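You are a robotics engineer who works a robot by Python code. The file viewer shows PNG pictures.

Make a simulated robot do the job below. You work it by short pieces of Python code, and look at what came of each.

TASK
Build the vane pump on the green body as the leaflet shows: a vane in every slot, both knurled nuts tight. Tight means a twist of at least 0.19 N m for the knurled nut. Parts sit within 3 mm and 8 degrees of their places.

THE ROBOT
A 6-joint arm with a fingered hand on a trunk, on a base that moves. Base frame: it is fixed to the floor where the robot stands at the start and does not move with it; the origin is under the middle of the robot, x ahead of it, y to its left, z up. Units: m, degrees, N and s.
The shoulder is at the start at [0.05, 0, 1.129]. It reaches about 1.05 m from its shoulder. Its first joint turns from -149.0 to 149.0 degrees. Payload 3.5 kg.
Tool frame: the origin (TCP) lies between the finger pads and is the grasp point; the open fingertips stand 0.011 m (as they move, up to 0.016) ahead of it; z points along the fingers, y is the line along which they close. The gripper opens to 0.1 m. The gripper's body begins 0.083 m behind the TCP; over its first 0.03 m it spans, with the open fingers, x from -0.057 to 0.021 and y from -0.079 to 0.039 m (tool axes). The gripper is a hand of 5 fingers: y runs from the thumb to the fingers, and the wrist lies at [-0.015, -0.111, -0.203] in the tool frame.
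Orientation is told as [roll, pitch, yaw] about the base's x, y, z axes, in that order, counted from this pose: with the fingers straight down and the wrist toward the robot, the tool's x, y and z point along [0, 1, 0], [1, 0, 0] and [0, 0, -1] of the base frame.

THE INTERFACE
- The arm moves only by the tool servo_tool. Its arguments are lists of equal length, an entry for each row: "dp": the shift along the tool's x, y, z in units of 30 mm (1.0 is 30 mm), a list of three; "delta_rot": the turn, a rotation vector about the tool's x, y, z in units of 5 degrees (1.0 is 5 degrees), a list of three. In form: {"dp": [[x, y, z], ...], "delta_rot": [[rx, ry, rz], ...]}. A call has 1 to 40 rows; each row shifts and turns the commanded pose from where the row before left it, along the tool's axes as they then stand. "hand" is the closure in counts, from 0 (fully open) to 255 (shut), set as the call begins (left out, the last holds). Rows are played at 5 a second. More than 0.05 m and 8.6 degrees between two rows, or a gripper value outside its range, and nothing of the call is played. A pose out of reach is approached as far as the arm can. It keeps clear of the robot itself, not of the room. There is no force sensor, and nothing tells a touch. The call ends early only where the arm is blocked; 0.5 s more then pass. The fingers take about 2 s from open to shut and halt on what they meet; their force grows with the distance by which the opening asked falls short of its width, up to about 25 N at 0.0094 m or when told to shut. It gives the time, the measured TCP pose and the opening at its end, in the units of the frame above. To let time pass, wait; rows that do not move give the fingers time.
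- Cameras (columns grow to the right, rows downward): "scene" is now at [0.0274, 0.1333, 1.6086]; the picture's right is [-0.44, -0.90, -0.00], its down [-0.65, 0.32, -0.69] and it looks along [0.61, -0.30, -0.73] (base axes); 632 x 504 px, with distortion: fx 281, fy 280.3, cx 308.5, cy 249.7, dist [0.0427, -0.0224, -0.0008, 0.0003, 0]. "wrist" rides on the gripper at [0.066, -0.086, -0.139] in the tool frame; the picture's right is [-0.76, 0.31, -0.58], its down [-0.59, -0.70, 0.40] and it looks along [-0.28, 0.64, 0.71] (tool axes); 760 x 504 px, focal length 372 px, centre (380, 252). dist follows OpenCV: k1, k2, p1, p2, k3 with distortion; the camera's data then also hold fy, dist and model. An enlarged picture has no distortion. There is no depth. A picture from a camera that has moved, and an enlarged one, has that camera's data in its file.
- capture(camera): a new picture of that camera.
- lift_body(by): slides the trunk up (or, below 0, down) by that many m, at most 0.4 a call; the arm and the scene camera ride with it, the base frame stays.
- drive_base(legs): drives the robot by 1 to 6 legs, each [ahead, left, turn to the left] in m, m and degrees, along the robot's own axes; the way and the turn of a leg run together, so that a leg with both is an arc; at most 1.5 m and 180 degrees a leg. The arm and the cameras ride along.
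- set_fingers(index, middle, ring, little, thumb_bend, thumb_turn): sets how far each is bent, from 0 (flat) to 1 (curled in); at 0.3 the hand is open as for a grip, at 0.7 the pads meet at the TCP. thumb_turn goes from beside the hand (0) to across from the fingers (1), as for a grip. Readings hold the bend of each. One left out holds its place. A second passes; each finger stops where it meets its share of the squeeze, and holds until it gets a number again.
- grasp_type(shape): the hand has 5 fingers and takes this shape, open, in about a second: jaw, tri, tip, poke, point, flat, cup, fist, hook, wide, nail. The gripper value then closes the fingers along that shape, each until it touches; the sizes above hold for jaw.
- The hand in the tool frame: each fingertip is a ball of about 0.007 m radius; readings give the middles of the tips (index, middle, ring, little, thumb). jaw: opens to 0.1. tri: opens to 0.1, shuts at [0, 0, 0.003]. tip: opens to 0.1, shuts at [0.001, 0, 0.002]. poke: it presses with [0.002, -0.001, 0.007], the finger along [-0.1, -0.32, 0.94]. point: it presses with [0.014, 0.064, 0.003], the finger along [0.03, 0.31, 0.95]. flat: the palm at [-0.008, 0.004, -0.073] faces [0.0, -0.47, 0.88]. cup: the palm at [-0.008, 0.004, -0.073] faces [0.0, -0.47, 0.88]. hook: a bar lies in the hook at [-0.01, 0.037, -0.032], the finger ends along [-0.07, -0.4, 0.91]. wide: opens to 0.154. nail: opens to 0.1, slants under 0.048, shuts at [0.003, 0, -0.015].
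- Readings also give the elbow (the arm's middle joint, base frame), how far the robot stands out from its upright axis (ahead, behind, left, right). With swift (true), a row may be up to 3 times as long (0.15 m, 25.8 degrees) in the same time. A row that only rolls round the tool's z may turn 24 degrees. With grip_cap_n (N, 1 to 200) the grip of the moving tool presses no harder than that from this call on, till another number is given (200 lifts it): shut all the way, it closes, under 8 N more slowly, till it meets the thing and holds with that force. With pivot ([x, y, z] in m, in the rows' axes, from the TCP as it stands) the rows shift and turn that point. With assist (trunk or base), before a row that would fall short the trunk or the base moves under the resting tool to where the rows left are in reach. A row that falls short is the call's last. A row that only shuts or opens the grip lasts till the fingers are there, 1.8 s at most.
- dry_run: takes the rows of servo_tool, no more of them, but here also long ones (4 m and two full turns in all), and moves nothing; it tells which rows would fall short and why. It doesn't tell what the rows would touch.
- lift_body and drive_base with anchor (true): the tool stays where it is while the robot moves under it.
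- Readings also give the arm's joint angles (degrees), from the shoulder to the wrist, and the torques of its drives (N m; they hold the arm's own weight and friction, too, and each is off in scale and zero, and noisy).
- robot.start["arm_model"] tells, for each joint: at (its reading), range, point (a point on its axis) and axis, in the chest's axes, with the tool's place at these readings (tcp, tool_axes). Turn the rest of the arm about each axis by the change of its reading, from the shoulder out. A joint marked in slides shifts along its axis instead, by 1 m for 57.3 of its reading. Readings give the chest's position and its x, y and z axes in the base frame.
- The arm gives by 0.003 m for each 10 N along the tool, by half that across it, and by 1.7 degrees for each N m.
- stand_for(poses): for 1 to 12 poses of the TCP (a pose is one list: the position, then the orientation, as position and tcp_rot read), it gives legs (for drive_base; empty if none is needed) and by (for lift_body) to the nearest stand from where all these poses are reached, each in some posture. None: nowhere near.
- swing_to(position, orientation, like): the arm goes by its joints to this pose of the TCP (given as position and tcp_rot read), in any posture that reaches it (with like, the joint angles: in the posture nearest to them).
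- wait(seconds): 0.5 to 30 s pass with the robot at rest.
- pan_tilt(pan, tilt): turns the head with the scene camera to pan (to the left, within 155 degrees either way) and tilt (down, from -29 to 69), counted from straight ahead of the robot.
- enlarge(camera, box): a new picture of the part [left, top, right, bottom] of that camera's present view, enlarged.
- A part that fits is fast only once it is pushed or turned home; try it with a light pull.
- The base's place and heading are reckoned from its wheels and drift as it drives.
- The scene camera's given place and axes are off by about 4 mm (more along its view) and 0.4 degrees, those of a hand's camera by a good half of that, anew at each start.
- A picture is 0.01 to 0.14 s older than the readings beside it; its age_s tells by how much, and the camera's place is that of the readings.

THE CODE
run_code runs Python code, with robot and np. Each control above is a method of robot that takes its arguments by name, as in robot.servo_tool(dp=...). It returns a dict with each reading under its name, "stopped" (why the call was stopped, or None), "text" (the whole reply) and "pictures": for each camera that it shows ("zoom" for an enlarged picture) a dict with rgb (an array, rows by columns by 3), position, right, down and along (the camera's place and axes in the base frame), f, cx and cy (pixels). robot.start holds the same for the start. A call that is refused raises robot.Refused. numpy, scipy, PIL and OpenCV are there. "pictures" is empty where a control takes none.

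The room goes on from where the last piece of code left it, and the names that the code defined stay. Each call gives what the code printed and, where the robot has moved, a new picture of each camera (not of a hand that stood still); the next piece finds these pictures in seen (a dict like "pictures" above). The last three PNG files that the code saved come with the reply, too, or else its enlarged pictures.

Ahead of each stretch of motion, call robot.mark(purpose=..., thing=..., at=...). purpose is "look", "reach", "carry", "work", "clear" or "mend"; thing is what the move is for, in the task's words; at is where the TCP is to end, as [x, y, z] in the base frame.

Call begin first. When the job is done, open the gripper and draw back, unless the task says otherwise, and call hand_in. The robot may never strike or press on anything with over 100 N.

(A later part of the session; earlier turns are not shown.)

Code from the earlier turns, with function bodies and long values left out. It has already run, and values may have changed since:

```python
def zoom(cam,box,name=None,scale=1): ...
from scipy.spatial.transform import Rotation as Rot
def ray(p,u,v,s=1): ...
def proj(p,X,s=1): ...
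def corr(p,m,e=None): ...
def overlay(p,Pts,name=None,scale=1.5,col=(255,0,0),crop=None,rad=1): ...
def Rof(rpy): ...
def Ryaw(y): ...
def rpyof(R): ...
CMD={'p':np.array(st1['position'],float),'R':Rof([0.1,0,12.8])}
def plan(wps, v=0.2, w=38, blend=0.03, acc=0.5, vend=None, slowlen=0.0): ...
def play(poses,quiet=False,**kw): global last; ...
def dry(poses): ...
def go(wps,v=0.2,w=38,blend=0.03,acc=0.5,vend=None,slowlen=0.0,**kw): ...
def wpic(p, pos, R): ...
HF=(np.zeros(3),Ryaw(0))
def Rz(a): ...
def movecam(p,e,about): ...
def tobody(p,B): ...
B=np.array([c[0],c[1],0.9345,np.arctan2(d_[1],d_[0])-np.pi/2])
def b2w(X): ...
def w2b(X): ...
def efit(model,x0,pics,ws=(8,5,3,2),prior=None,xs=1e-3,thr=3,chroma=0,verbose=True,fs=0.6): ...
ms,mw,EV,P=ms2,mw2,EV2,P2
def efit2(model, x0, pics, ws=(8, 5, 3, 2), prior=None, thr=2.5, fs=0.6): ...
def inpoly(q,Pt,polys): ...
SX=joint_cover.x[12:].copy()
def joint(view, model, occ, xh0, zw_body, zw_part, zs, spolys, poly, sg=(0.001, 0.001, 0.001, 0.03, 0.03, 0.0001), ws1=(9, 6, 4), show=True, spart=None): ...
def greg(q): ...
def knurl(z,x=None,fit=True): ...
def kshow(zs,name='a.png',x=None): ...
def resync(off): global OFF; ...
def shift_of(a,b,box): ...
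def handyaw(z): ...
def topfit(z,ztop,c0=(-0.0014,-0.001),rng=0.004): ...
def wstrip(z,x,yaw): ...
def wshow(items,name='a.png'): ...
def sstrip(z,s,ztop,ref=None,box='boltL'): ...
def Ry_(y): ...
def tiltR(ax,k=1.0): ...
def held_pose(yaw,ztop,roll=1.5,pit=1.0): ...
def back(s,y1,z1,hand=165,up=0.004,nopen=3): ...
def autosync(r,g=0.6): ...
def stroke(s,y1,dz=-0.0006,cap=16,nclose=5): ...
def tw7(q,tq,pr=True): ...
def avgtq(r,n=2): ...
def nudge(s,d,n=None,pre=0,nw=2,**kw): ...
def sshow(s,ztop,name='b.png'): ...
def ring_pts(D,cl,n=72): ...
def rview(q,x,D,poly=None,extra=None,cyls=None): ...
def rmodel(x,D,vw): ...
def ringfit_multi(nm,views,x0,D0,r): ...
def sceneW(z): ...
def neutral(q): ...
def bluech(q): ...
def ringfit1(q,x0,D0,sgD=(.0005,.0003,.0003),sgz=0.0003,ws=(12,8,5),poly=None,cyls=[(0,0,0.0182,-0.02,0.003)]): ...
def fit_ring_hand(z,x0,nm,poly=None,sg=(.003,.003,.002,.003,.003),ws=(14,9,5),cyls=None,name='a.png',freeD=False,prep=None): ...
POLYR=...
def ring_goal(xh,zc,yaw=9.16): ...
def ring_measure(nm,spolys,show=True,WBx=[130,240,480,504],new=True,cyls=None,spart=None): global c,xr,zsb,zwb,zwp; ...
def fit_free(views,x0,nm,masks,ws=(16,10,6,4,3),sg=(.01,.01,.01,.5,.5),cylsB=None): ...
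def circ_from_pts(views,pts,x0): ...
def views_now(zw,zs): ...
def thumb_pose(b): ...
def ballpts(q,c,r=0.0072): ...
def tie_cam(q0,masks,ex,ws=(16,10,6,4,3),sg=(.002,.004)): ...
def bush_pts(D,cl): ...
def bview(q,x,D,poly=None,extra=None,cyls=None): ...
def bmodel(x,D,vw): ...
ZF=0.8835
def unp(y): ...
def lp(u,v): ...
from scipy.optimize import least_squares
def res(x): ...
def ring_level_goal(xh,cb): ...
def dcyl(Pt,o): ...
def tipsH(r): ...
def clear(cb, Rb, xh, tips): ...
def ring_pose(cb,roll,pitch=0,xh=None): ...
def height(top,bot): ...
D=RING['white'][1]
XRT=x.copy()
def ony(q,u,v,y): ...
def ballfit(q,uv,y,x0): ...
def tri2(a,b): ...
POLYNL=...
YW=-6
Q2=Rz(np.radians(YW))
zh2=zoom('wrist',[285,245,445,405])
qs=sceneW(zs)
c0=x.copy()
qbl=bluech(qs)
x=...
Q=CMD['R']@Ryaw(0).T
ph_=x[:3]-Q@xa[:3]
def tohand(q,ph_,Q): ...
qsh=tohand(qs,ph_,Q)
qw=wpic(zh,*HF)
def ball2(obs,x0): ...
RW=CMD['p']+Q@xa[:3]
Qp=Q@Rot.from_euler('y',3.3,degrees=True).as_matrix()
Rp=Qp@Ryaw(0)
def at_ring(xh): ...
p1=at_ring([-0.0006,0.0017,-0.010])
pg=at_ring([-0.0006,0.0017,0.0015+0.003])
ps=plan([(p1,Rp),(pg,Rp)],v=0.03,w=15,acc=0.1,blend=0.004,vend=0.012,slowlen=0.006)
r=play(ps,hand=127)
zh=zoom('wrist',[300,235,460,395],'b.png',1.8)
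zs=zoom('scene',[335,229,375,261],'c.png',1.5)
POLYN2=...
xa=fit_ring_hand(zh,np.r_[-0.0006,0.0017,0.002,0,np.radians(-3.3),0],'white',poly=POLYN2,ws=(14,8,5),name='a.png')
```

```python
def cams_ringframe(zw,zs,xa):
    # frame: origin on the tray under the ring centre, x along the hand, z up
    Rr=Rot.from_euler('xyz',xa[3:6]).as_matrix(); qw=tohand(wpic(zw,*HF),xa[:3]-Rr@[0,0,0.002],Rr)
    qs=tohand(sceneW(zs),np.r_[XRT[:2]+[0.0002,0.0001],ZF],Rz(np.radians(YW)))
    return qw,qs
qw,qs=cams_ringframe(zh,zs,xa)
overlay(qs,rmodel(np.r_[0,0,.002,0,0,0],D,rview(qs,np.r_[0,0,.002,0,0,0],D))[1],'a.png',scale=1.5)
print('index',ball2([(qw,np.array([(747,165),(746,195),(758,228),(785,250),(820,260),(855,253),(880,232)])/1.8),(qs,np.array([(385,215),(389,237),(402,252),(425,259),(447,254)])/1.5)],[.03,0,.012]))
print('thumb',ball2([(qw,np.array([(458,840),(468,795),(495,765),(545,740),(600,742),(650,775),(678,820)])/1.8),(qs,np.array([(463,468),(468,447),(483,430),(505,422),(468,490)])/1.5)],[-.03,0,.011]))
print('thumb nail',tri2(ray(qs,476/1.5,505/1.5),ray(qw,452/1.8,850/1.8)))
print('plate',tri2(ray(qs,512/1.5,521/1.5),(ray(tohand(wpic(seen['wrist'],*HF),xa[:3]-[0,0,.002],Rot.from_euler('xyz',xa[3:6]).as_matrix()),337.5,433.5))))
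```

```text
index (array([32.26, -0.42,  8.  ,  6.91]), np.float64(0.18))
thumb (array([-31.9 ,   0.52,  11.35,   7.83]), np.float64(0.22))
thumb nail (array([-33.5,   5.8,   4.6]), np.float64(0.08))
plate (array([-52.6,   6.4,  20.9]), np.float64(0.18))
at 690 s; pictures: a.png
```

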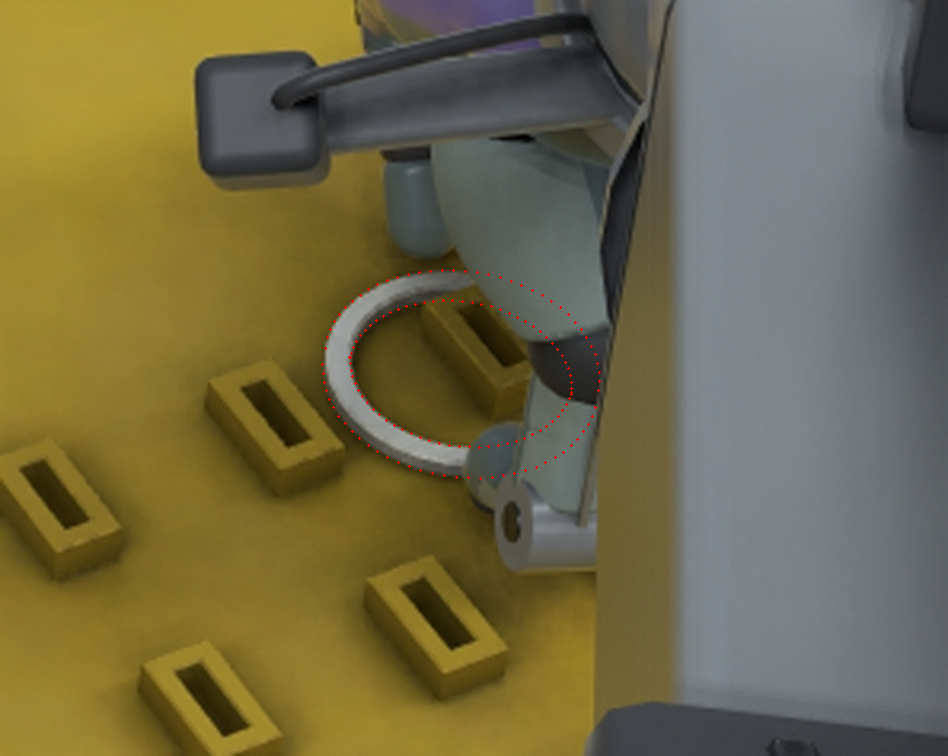

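```python
pg=CMD['p']+[0,0,-0.0015]
robot.mark(purpose='mend',thing='white ring',at=[float(v) for v in pg])
r=play([(pg,CMD['R'])]*5,hand=172,grip_cap_n=5)
print(r['fingertips'],r['grip_width']); tw7(r['joint angles'],r['joint torques'])
zh=zoom('wrist',[300,235,460,395],'b.png',1.8)
zs=zoom('scene',[335,229,375,261],'c.png',1.5)
POLYN2=np.array([[470,170],[384,262],[386,292],[420,292],[405,345],[402,390],[388,395],[386,360],[362,350],[342,362],[338,405],[320,430],[330,470],[400,504],[760,504],[760,290]],np.float32)
xa=fit_ring_hand(zh,xa,'white',poly=POLYN2,ws=(14,8,5),sg=(.003,.003,.003,.05,.05),name='a.png')
```

```text
t=691.4 rows=5 pos=[0.8313, -0.0617, 0.8828] rot=[-0.3, 3.4, -6.0] err_mm=[-0.9 -2.2  2.6] err_deg=[-0.29  0.13  0.02] w=0.0404 stop=None
   q=[35.0, 79.2, 0.0, 8.6, 12.0, -47.2, -22.0] tq=[0.13, 18.58, 0.56, -4.93, 0.14, 0.08, -0.15] chestz=1.2104
[[0.0018, 0.0277, -0.0151], [-0.008, -0.0142, -0.0395], [-0.0222, -0.0179, -0.0477], [-0.0318, -0.017, -0.0564], [0.0015, -0.0258, -0.0148]] 0.0404
   F tool [ 0.4 -0.6  7.1] d7 -0.13 twist(j7) -0.12 Mz -0.18
ring in hand [ 3.53 -0.07 -0.06] [0.35 3.35] n [68] med 0.46 sd [0.29 0.23 0.47] [0.37 0.27]
at 691 s; pictures: scene, wrist, b.png, c.png, a.png
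```

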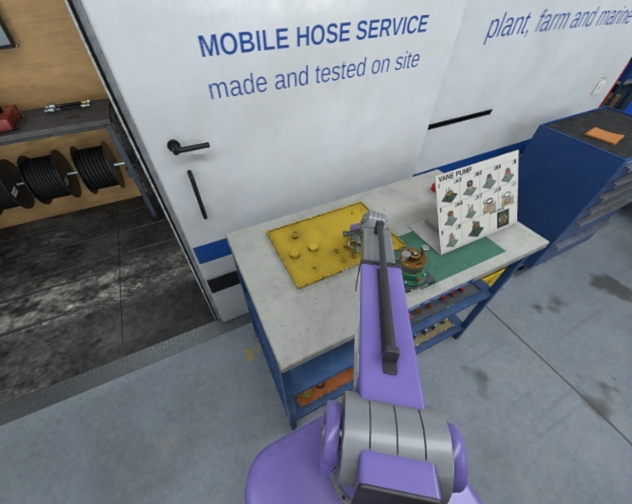

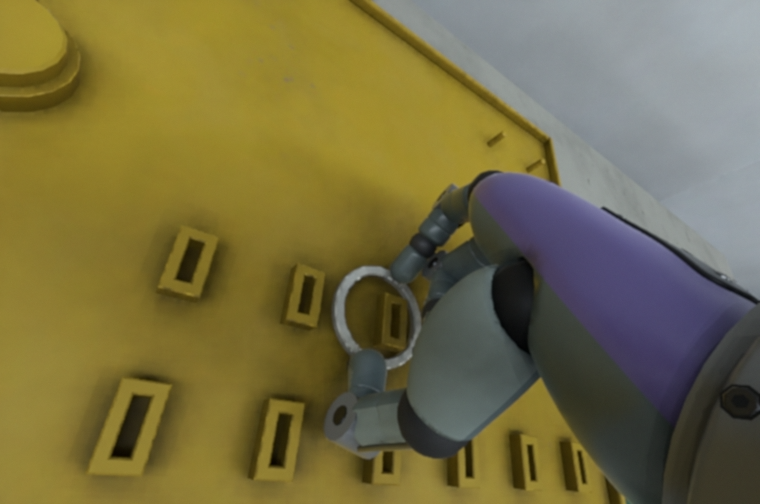

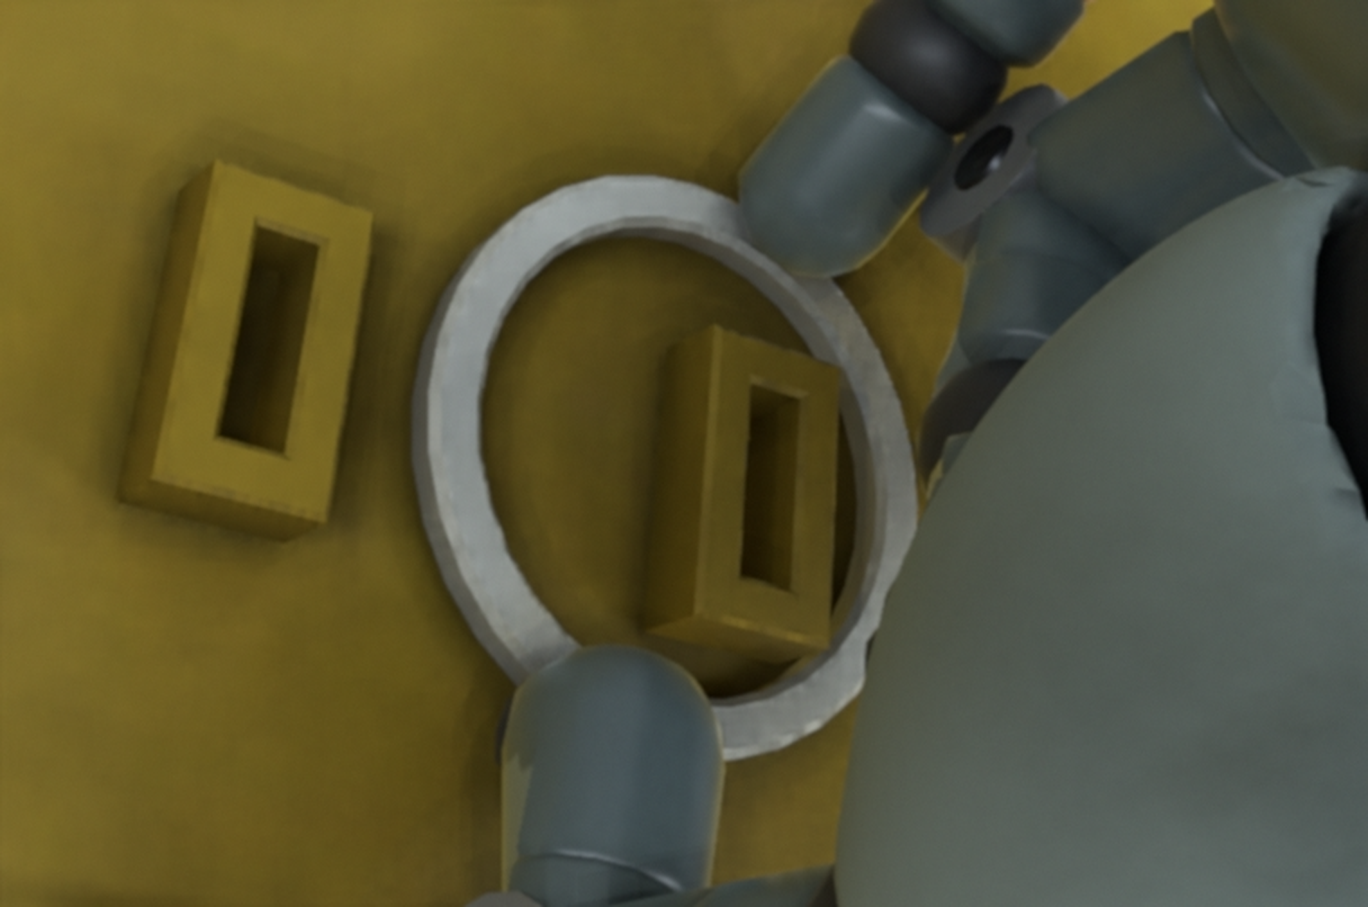

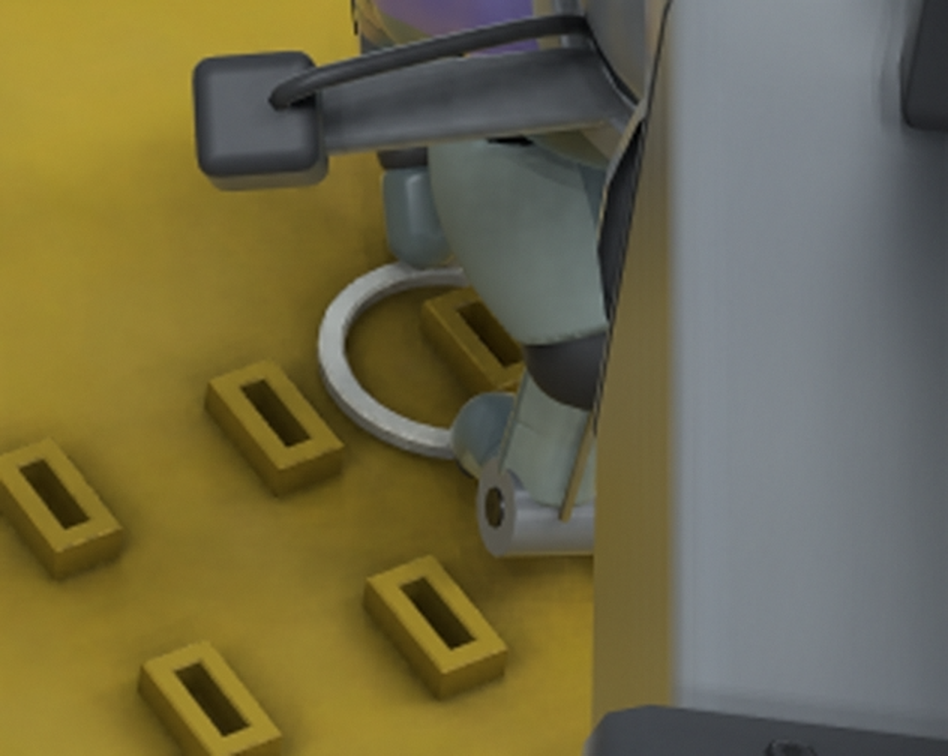

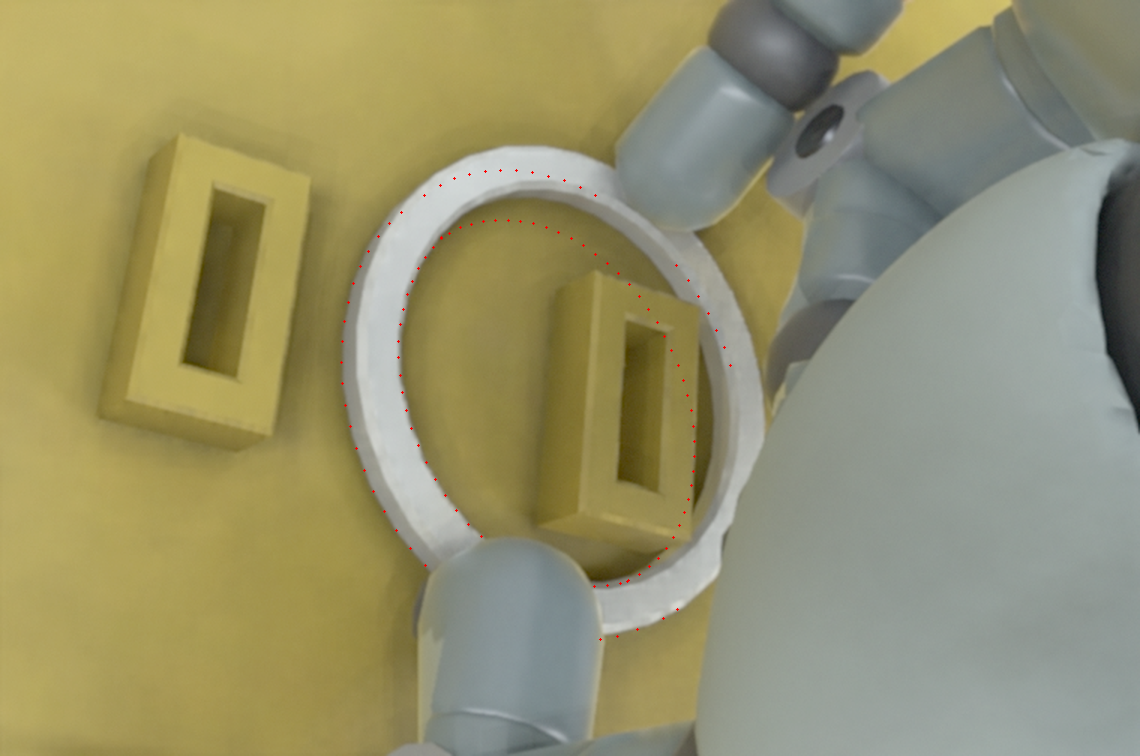

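```python
xa=fit_ring_hand(zh,np.r_[0.0038,0.001,0.0025,0,np.radians(-3.3),0],'white',poly=POLYN2,ws=(10,6,4),sg=(.003,.003,.003,.03,.03),name='b.png')
pg=CMD['p']+[0,0,0.016]
robot.mark(purpose='mend',thing='white ring',at=[float(v) for v in pg])
r=go([(pg,CMD['R'])],v=0.03,acc=0.1)
print(r['fingertips'],r['grip_width']); tw7(r['joint angles'],r['joint torques'])
zh=zoom('wrist',[300,235,460,395])
zs=zoom('scene',[335,226,375,258],'c.png',1.5)
xb=fit_ring_hand(zh,xa,'white',poly=POLYN2,ws=(14,8,5),sg=(.003,.003,.003,.1,.1),name='a.png')
```

```text
ring in hand [2.82 1.38 4.09] [ 0.06 -3.05] n [88] med 0.30 sd [0.15 0.1  0.22] [0.23 0.23]
t=692.7 rows=4 pos=[0.8308, -0.0619, 0.8952] rot=[-0.2, 3.7, -6.0] err_mm=[-1.4 -2.4 -1. ] err_deg=[-0.16  0.42  0.01] w=0.0396 stop=None
   q=[35.0, 80.5, 0.0, 8.5, 11.6, -48.7, -21.5] tq=[-0.22, 24.01, 0.42, -4.25, 0.22, 0.83, -0.03] chestz=1.2104
[[0.0023, 0.028, -0.0132], [-0.0078, -0.0156, -0.0458], [-0.0228, -0.0188, -0.0526], [-0.0323, -0.0172, -0.0617], [0.0021, -0.0247, -0.0139]] 0.0396
   F tool [0.3 0.4 0.3] d7 -0.01 twist(j7) -0.05 Mz -0.04
ring in hand [3.27 1.29 3.38] [-1.03 -1.2 ] n [91] med 0.26 sd [0.14 0.1  0.21] [0.22 0.21]
at 693 s; pictures: scene, wrist, b.png, c.png, a.png
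```

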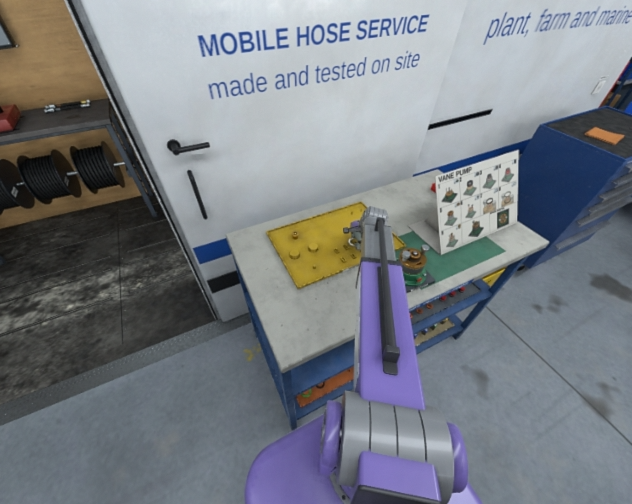

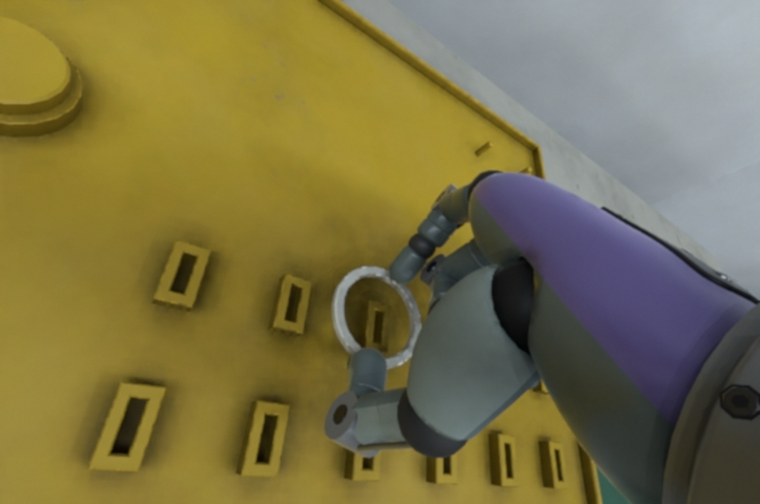

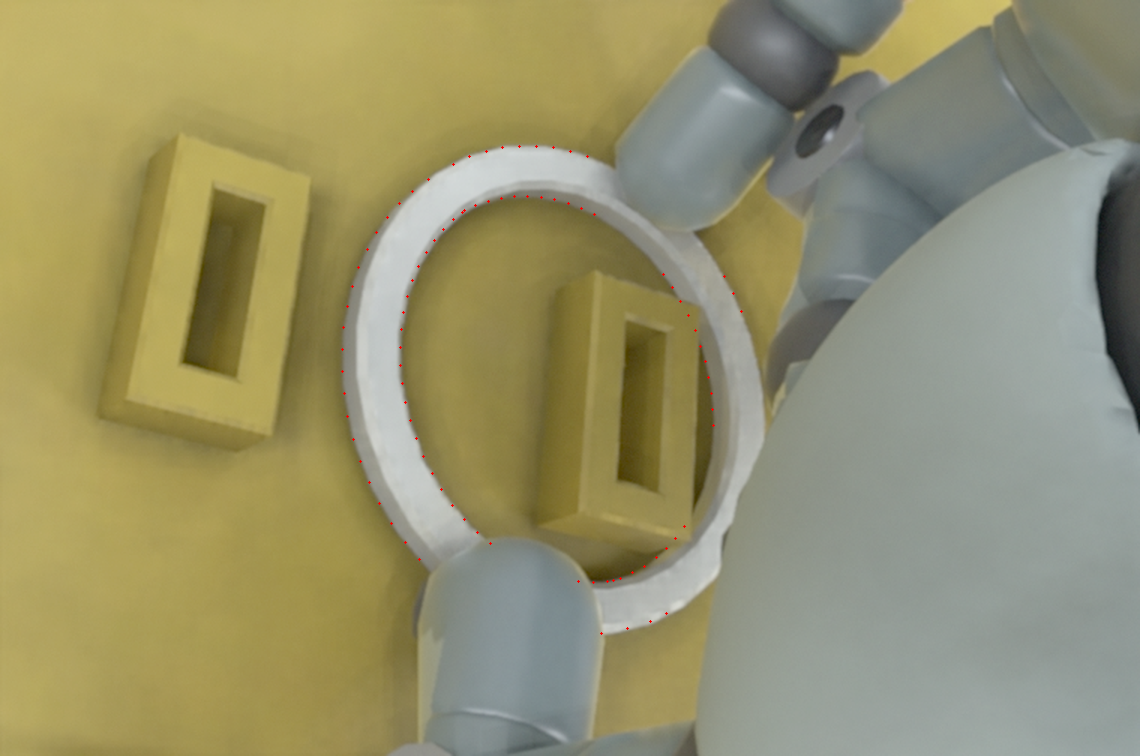

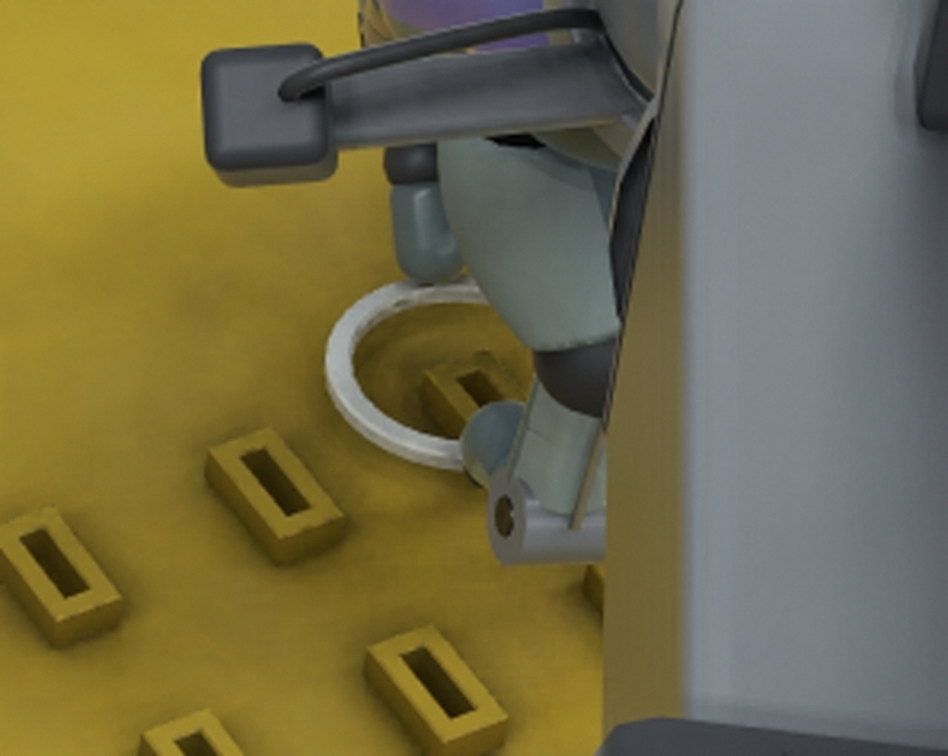

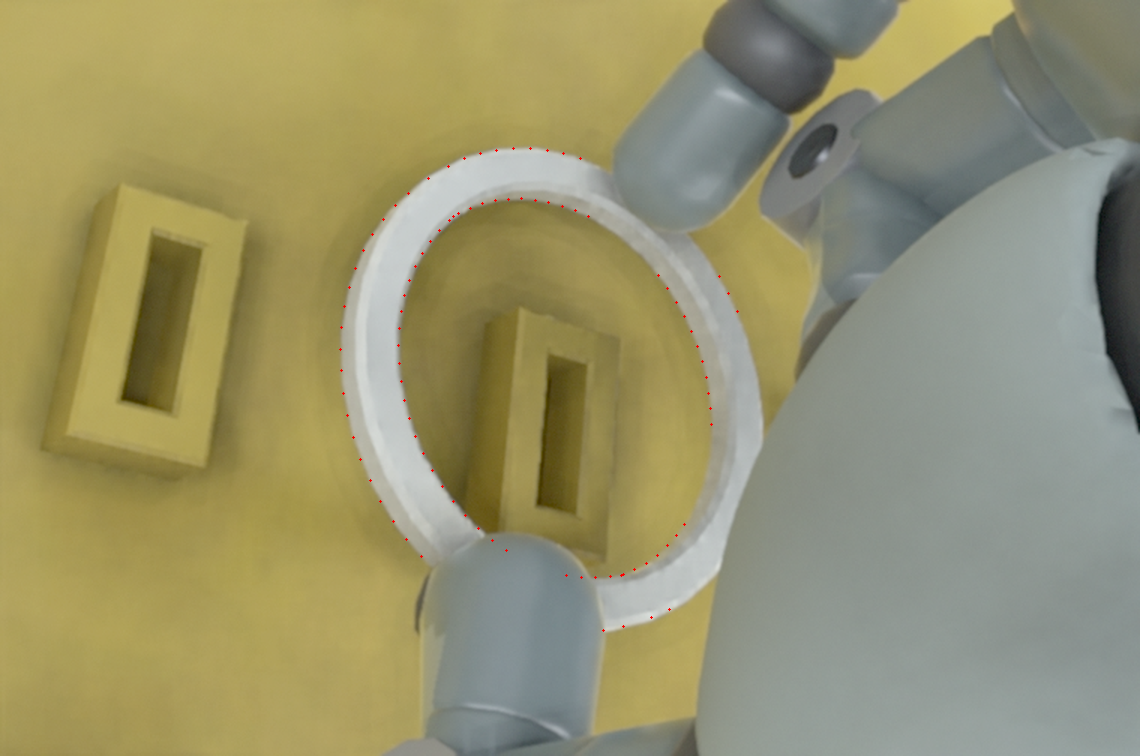

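```python
zh_a=zh
r=robot.wait(seconds=1.5); last=r
print(r['fingertips'],r['grip_width'])
zh=zoom('wrist',[300,235,460,395])
xb2=fit_ring_hand(zh,xb,'white',poly=POLYN2,ws=(8,5,3),sg=(.003,.003,.003,.1,.1),name='a.png')
for nm,bx in [('ring top',(310,88,400,140)),('ring left',(220,200,280,300)),('ring bottom',(405,375,470,425)),('index',(405,60,520,150)),('thumb',(275,355,400,440))]:
    try: print(nm,shift_of(zh_a,zh,bx))
    except Exception as e: print(nm,'fail')
```

```text
[[0.0012, 0.0275, -0.0147], [-0.0078, -0.0156, -0.0458], [-0.0228, -0.0187, -0.053], [-0.0323, -0.0172, -0.0617], [0.0021, -0.0247, -0.0139]] 0.0395
ring in hand [3.08 1.17 3.37] [-1.14 -0.93] n [91] med 0.24 sd [0.14 0.09 0.21] [0.21 0.21]
ring top [0.36 1.78]
ring left [0.19 0.99]
ring bottom [1.36 1.21]
index [0.21 2.07]
thumb [-0.42  0.84]
at 694 s; pictures: scene, wrist, a.png
```

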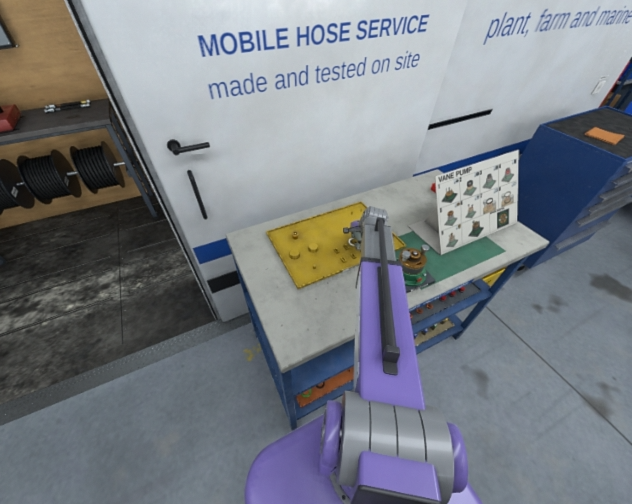

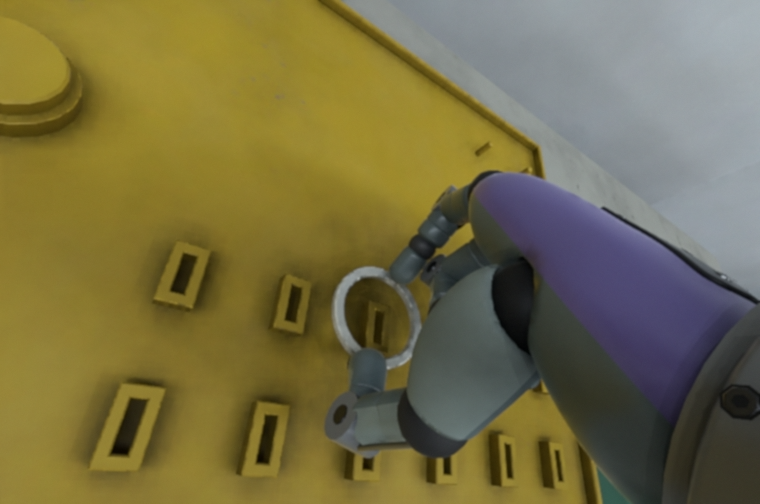

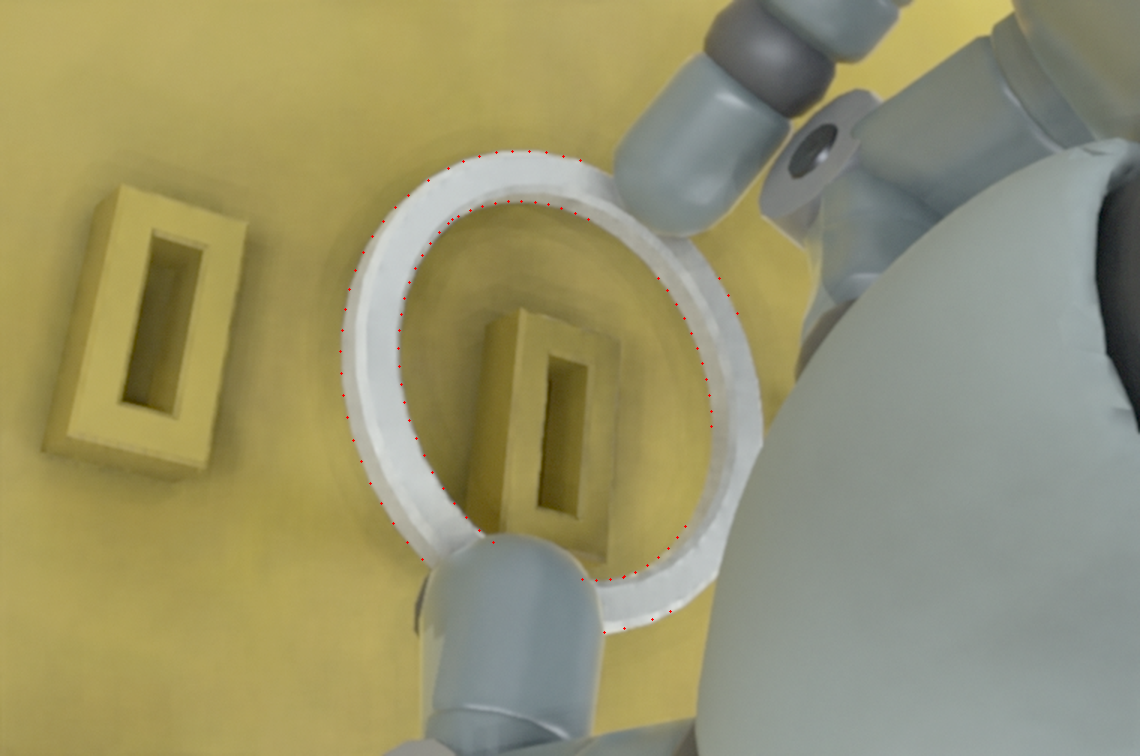

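```python
xr=xb2.copy()
e=np.array(r['position'])+[0,0.001,0]-CMD['p']; print('read-cmd',(e*1e3).round(1))
g=ring_pose([0.0003,0.0008,0.0815],1.1,0.7); p=g[0]
p0=CMD['p'].copy()
Rmid=Rof((np.array(rpyof(CMD['R']))*0.55+np.array(rpyof(g[1]))*0.45))
ps=plan([(p0+[-0.01,-0.008,0.06],CMD['R']),(p+[0.075,0.06,0.014],Rmid),(p+[0.002,0.002,0.014],g[1]),g],v=0.13,acc=0.22,blend=[0.03,0.035,0.01],vend=0.03,slowlen=0.008)
print(len(ps),dry(ps)[:22])
for a,_ in ps: print((w2b(a)*1e3).round(0),end=' ')
```

```text
read-cmd [-1.4 -1.4 -1.2]
16 every row is in reach

[197. 105. -33.] [195. 104. -20.] [191. 102.  -0.] [181.  97.  21.] [165.  88.  37.] [146.  79.  50.] [127.  70.  62.] [108.  60.  74.] [88. 50. 85.] [67. 39. 91.] [46. 27. 92.] [25. 16. 92.] [ 8.  6. 92.] [-1.  1. 88.] [-2.  0. 82.] [-3. -0. 78.]
at 694 s; pictures: scene, wrist
```

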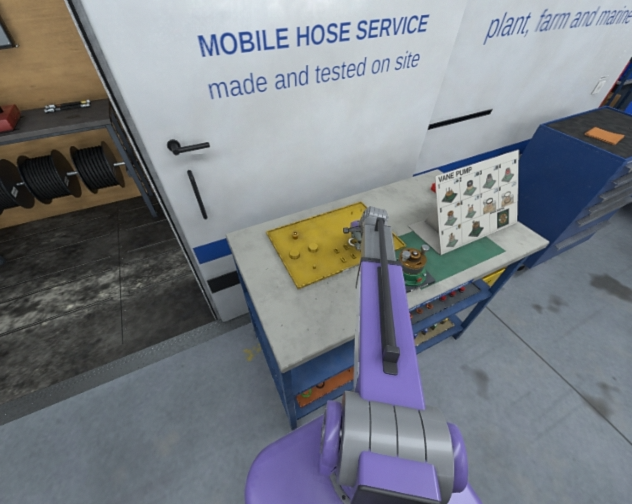

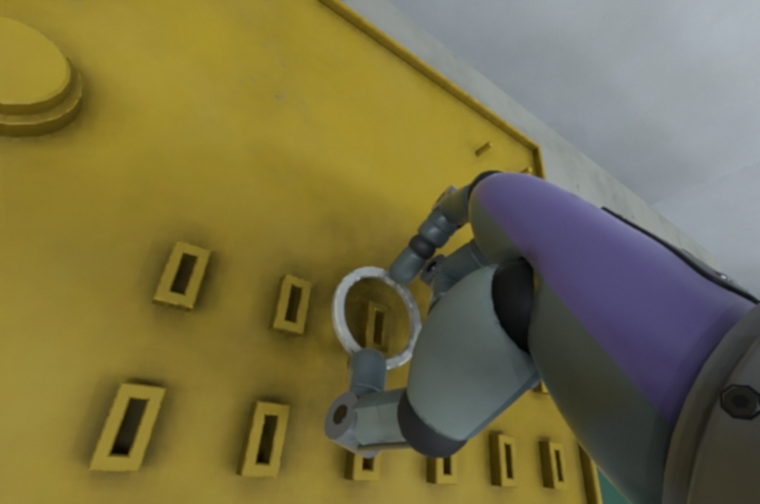

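```python
robot.mark(purpose='carry',thing='white ring',at=[float(v) for v in p])
r=play(ps)
print(r['fingertips'],r['grip_width'])
ZH=[300,235,460,395]
zwp=zoom('wrist',ZH); zwb=zoom('wrist',[130,240,480,504]); zsb=zoom('scene',[384,222,444,284],'b.png',1.8)
xr=fit_ring_hand(zwp,xr,'white',poly=POLYN2,ws=(9,6,4),sg=(.003,.003,.003,.1,.1))
```

```text
t=698.4 rows=16 pos=[0.6506, -0.1972, 1.0116] rot=[1.1, 1.0, 9.2] err_mm=[ 0.1 -0.9 -0.4] err_deg=[-0.05  0.3   0.04] w=0.0395 stop=None
   q=[58.8, 90.7, 0.0, 4.5, 31.2, -71.8, -59.8] tq=[0.07, 21.63, 0.39, -0.06, 0.66, 0.48, -0.06] chestz=1.2098
[[0.0012, 0.0275, -0.0147], [-0.0078, -0.0156, -0.0458], [-0.0228, -0.0187, -0.053], [-0.0323, -0.0172, -0.0617], [0.0021, -0.0247, -0.0139]] 0.0395
ring in hand [3.11 1.14 3.27] [-1.46 -0.9 ] n [91] med 0.28 sd [0.15 0.1  0.22] [0.22 0.22]
at 698 s; pictures: scene, wrist, b.png, a.png
```

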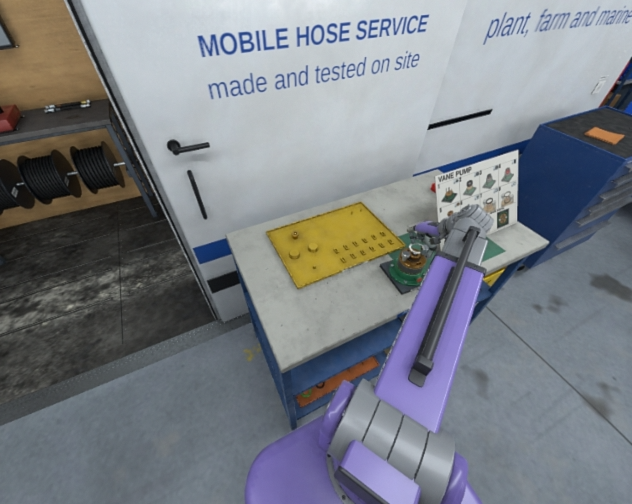

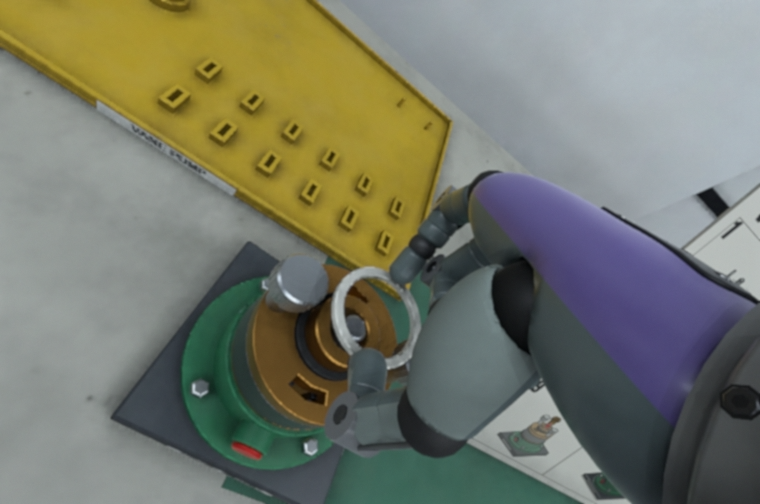

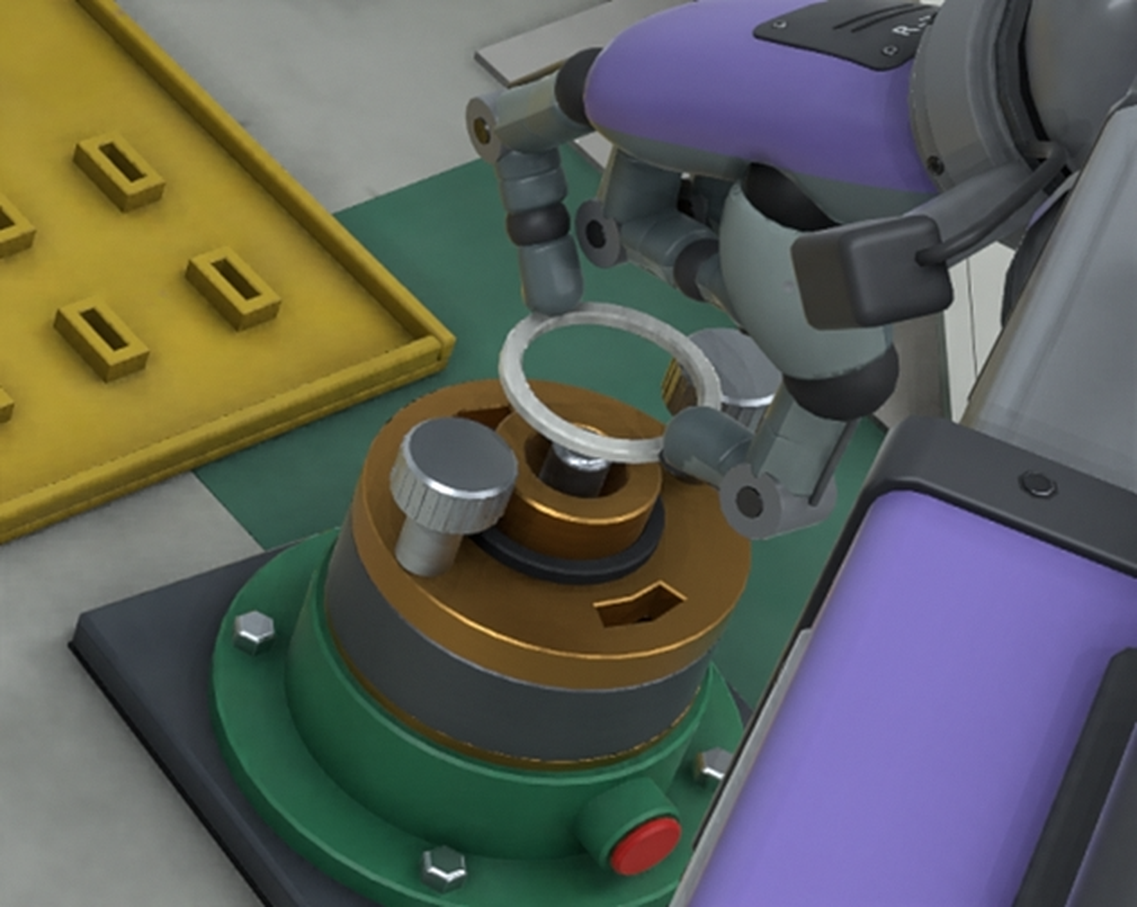

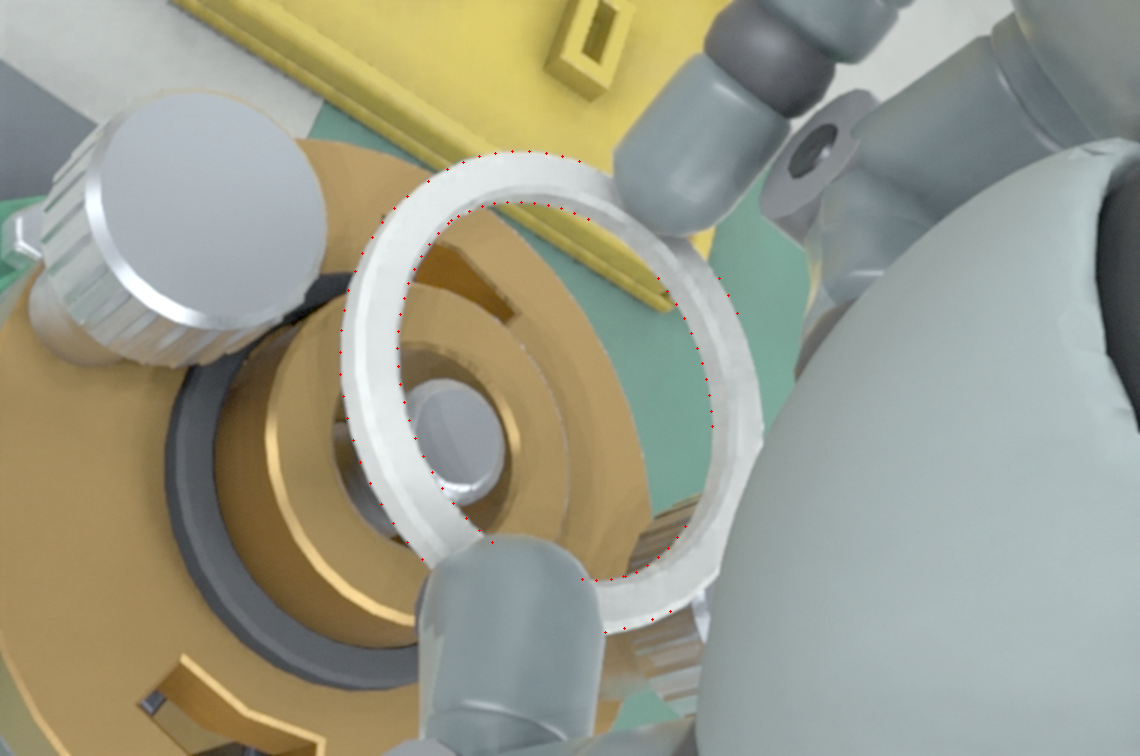

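```python
POLYR_old=POLYR; POLYR=POLYN2
S=1/1.8
def spolysN(dx=0,dy=0):
    d=np.array([dx,dy])
    arm=(np.array([[890,420],[800,625],[650,907],[1137,1000],[1137,-100],[560,-100],[580,130],[570,260],[700,310],[775,380],[745,425],[700,402],[660,420],[658,470],[715,500],[725,545],[840,540],[870,480]])+d)*S
    idx=(np.array([[460,80],[520,305],[555,322],[590,305],[580,80]])+d)*S
    rg=(np.array([[495,300],[495,410],[590,470],[728,470],[728,300]])+d)*S
    return [arm,idx,rg],[arm,idx]
sp,spp=spolysN()
c,ax=ring_measure('white',sp,new=False,spart=spp)
```

```text
n [147, 91, 147, 111] med 0.20 hand off [ 0.17 -0.6   0.72] in hand [3.   1.21 3.43] [-1.3  -0.88 -0.  ]
ring centre [ 0.31  0.24 82.26] lean [0.11 0.34]
at 698 s; pictures: a.png, b.png
```

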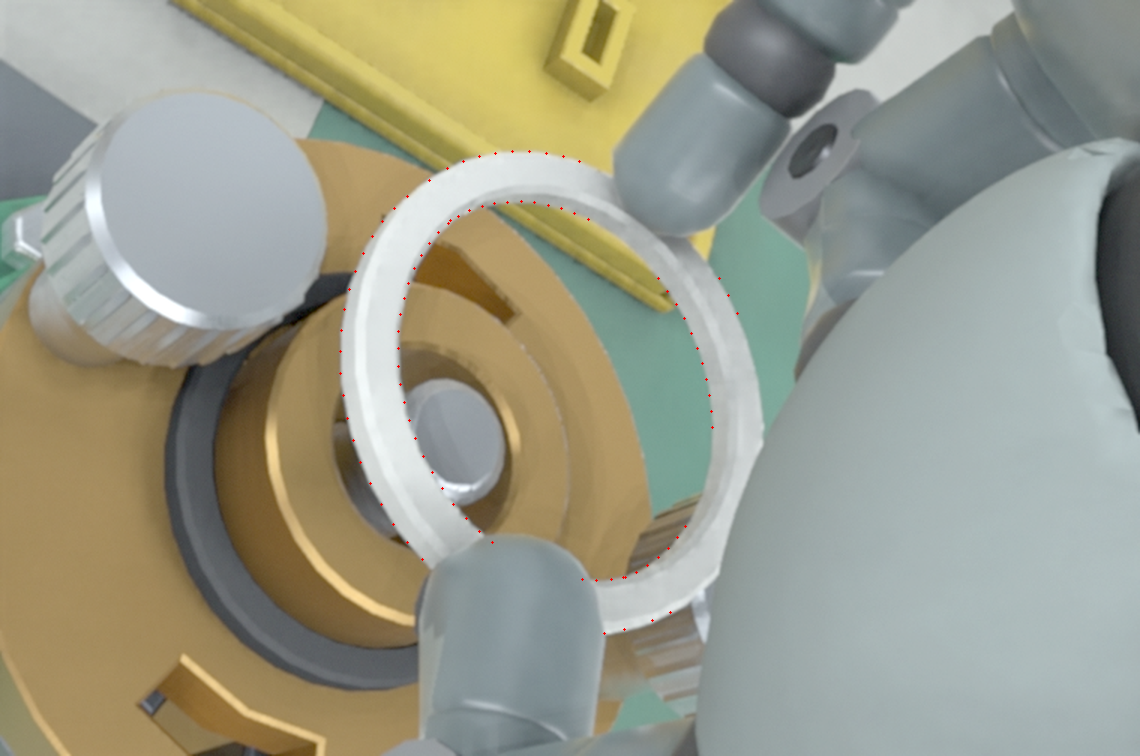

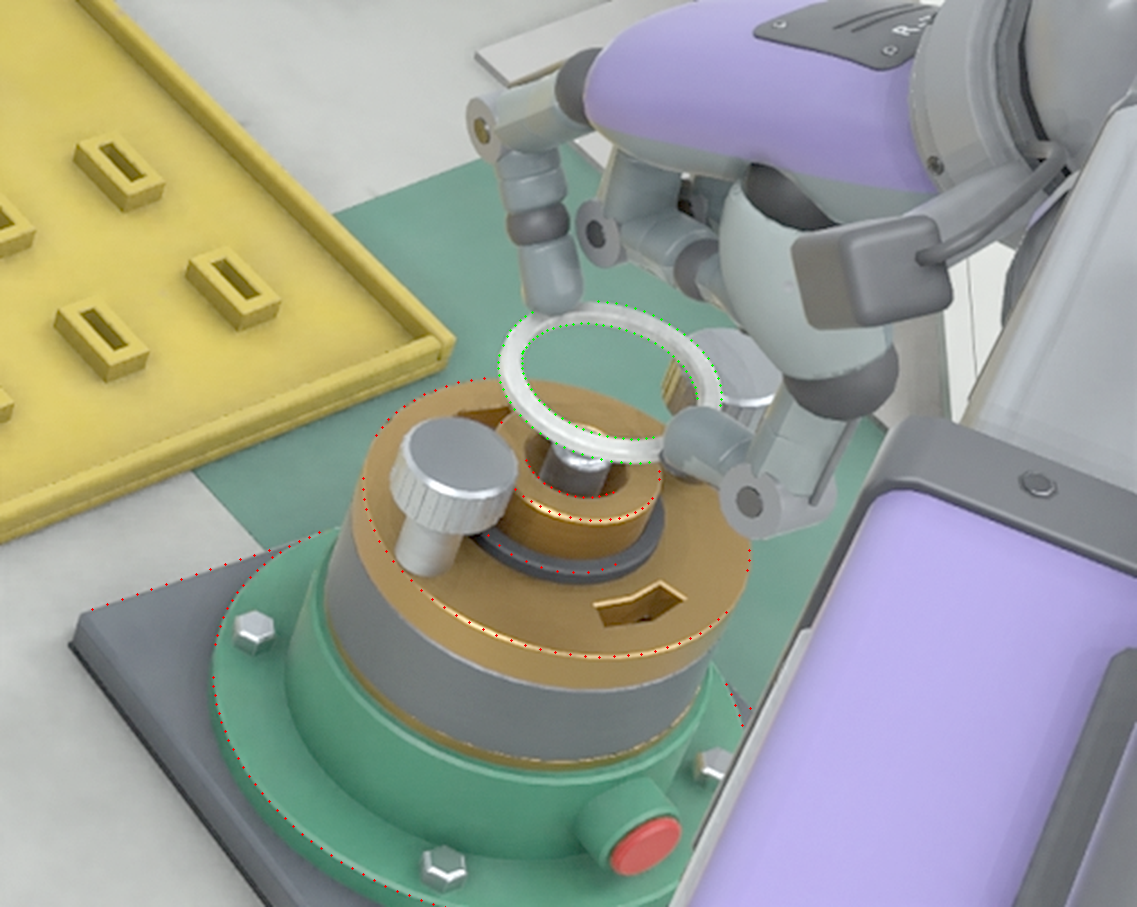

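```python
def ring_step(cdes,v=0.015,n0=None,**kw):
    global r,c,ax,zwp,zwb,zsb
    resync(joint.off)
    pg=CMD['p']+b2w(np.array(cdes,float))-b2w(c[:3])
    robot.mark(purpose='carry',thing='white ring',at=[float(v_) for v_ in pg])
    r=go([(pg,CMD['R'])],v=v,acc=0.08,**kw); tw7(r['joint angles'],r['joint torques']); print(r['grip_width'])
    zwp=zoom('wrist',ZH); zwb=zoom('wrist',[130,240,480,504]); zsb=zoom('scene',[384,222,444,284])
    q=movecam(tobody(corr(zsb,ms),B),SX,np.zeros(3)); d=(proj(q,np.array(cdes))-proj(q,np.array([0.0003,0.0002,0.0823])))*1.8
    sp,spp=spolysN(*d)
    if cdes[2]<0.074: spp=spp+[np.array([[385,410],[520,410],[522,480],[500,535],[385,535]])/1.8]
    c,ax=ring_measure('white',sp,new=False,spart=spp)
ring_step([0.0002,0.0002,0.0755])
```

```text
t=699.7 rows=4 pos=[0.6491, -0.1991, 1.0048] rot=[1.1, 1.0, 9.2] err_mm=[-1.4 -2.1 -1.1] err_deg=[-0.05  0.3   0.04] w=0.0395 stop=None
   q=[58.8, 90.1, 0.0, 4.5, 31.4, -71.3, -60.2] tq=[-0.47, 20.99, 0.17, -0.55, 0.62, 0.6, 0.0] chestz=1.2098
   F tool [0.5 0.8 1.7] d7 0.03 twist(j7) -0.01 Mz 0.11
0.0395
n [138, 92, 142, 116] med 0.19 hand off [-0.44 -0.58  0.7 ] in hand [3.03 1.2  3.39] [-1.3  -0.85 -0.  ]
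ring centre [-0.3  -0.32 76.16] lean [0.13 0.31]
at 700 s; pictures: scene, wrist, a.png, b.png
```

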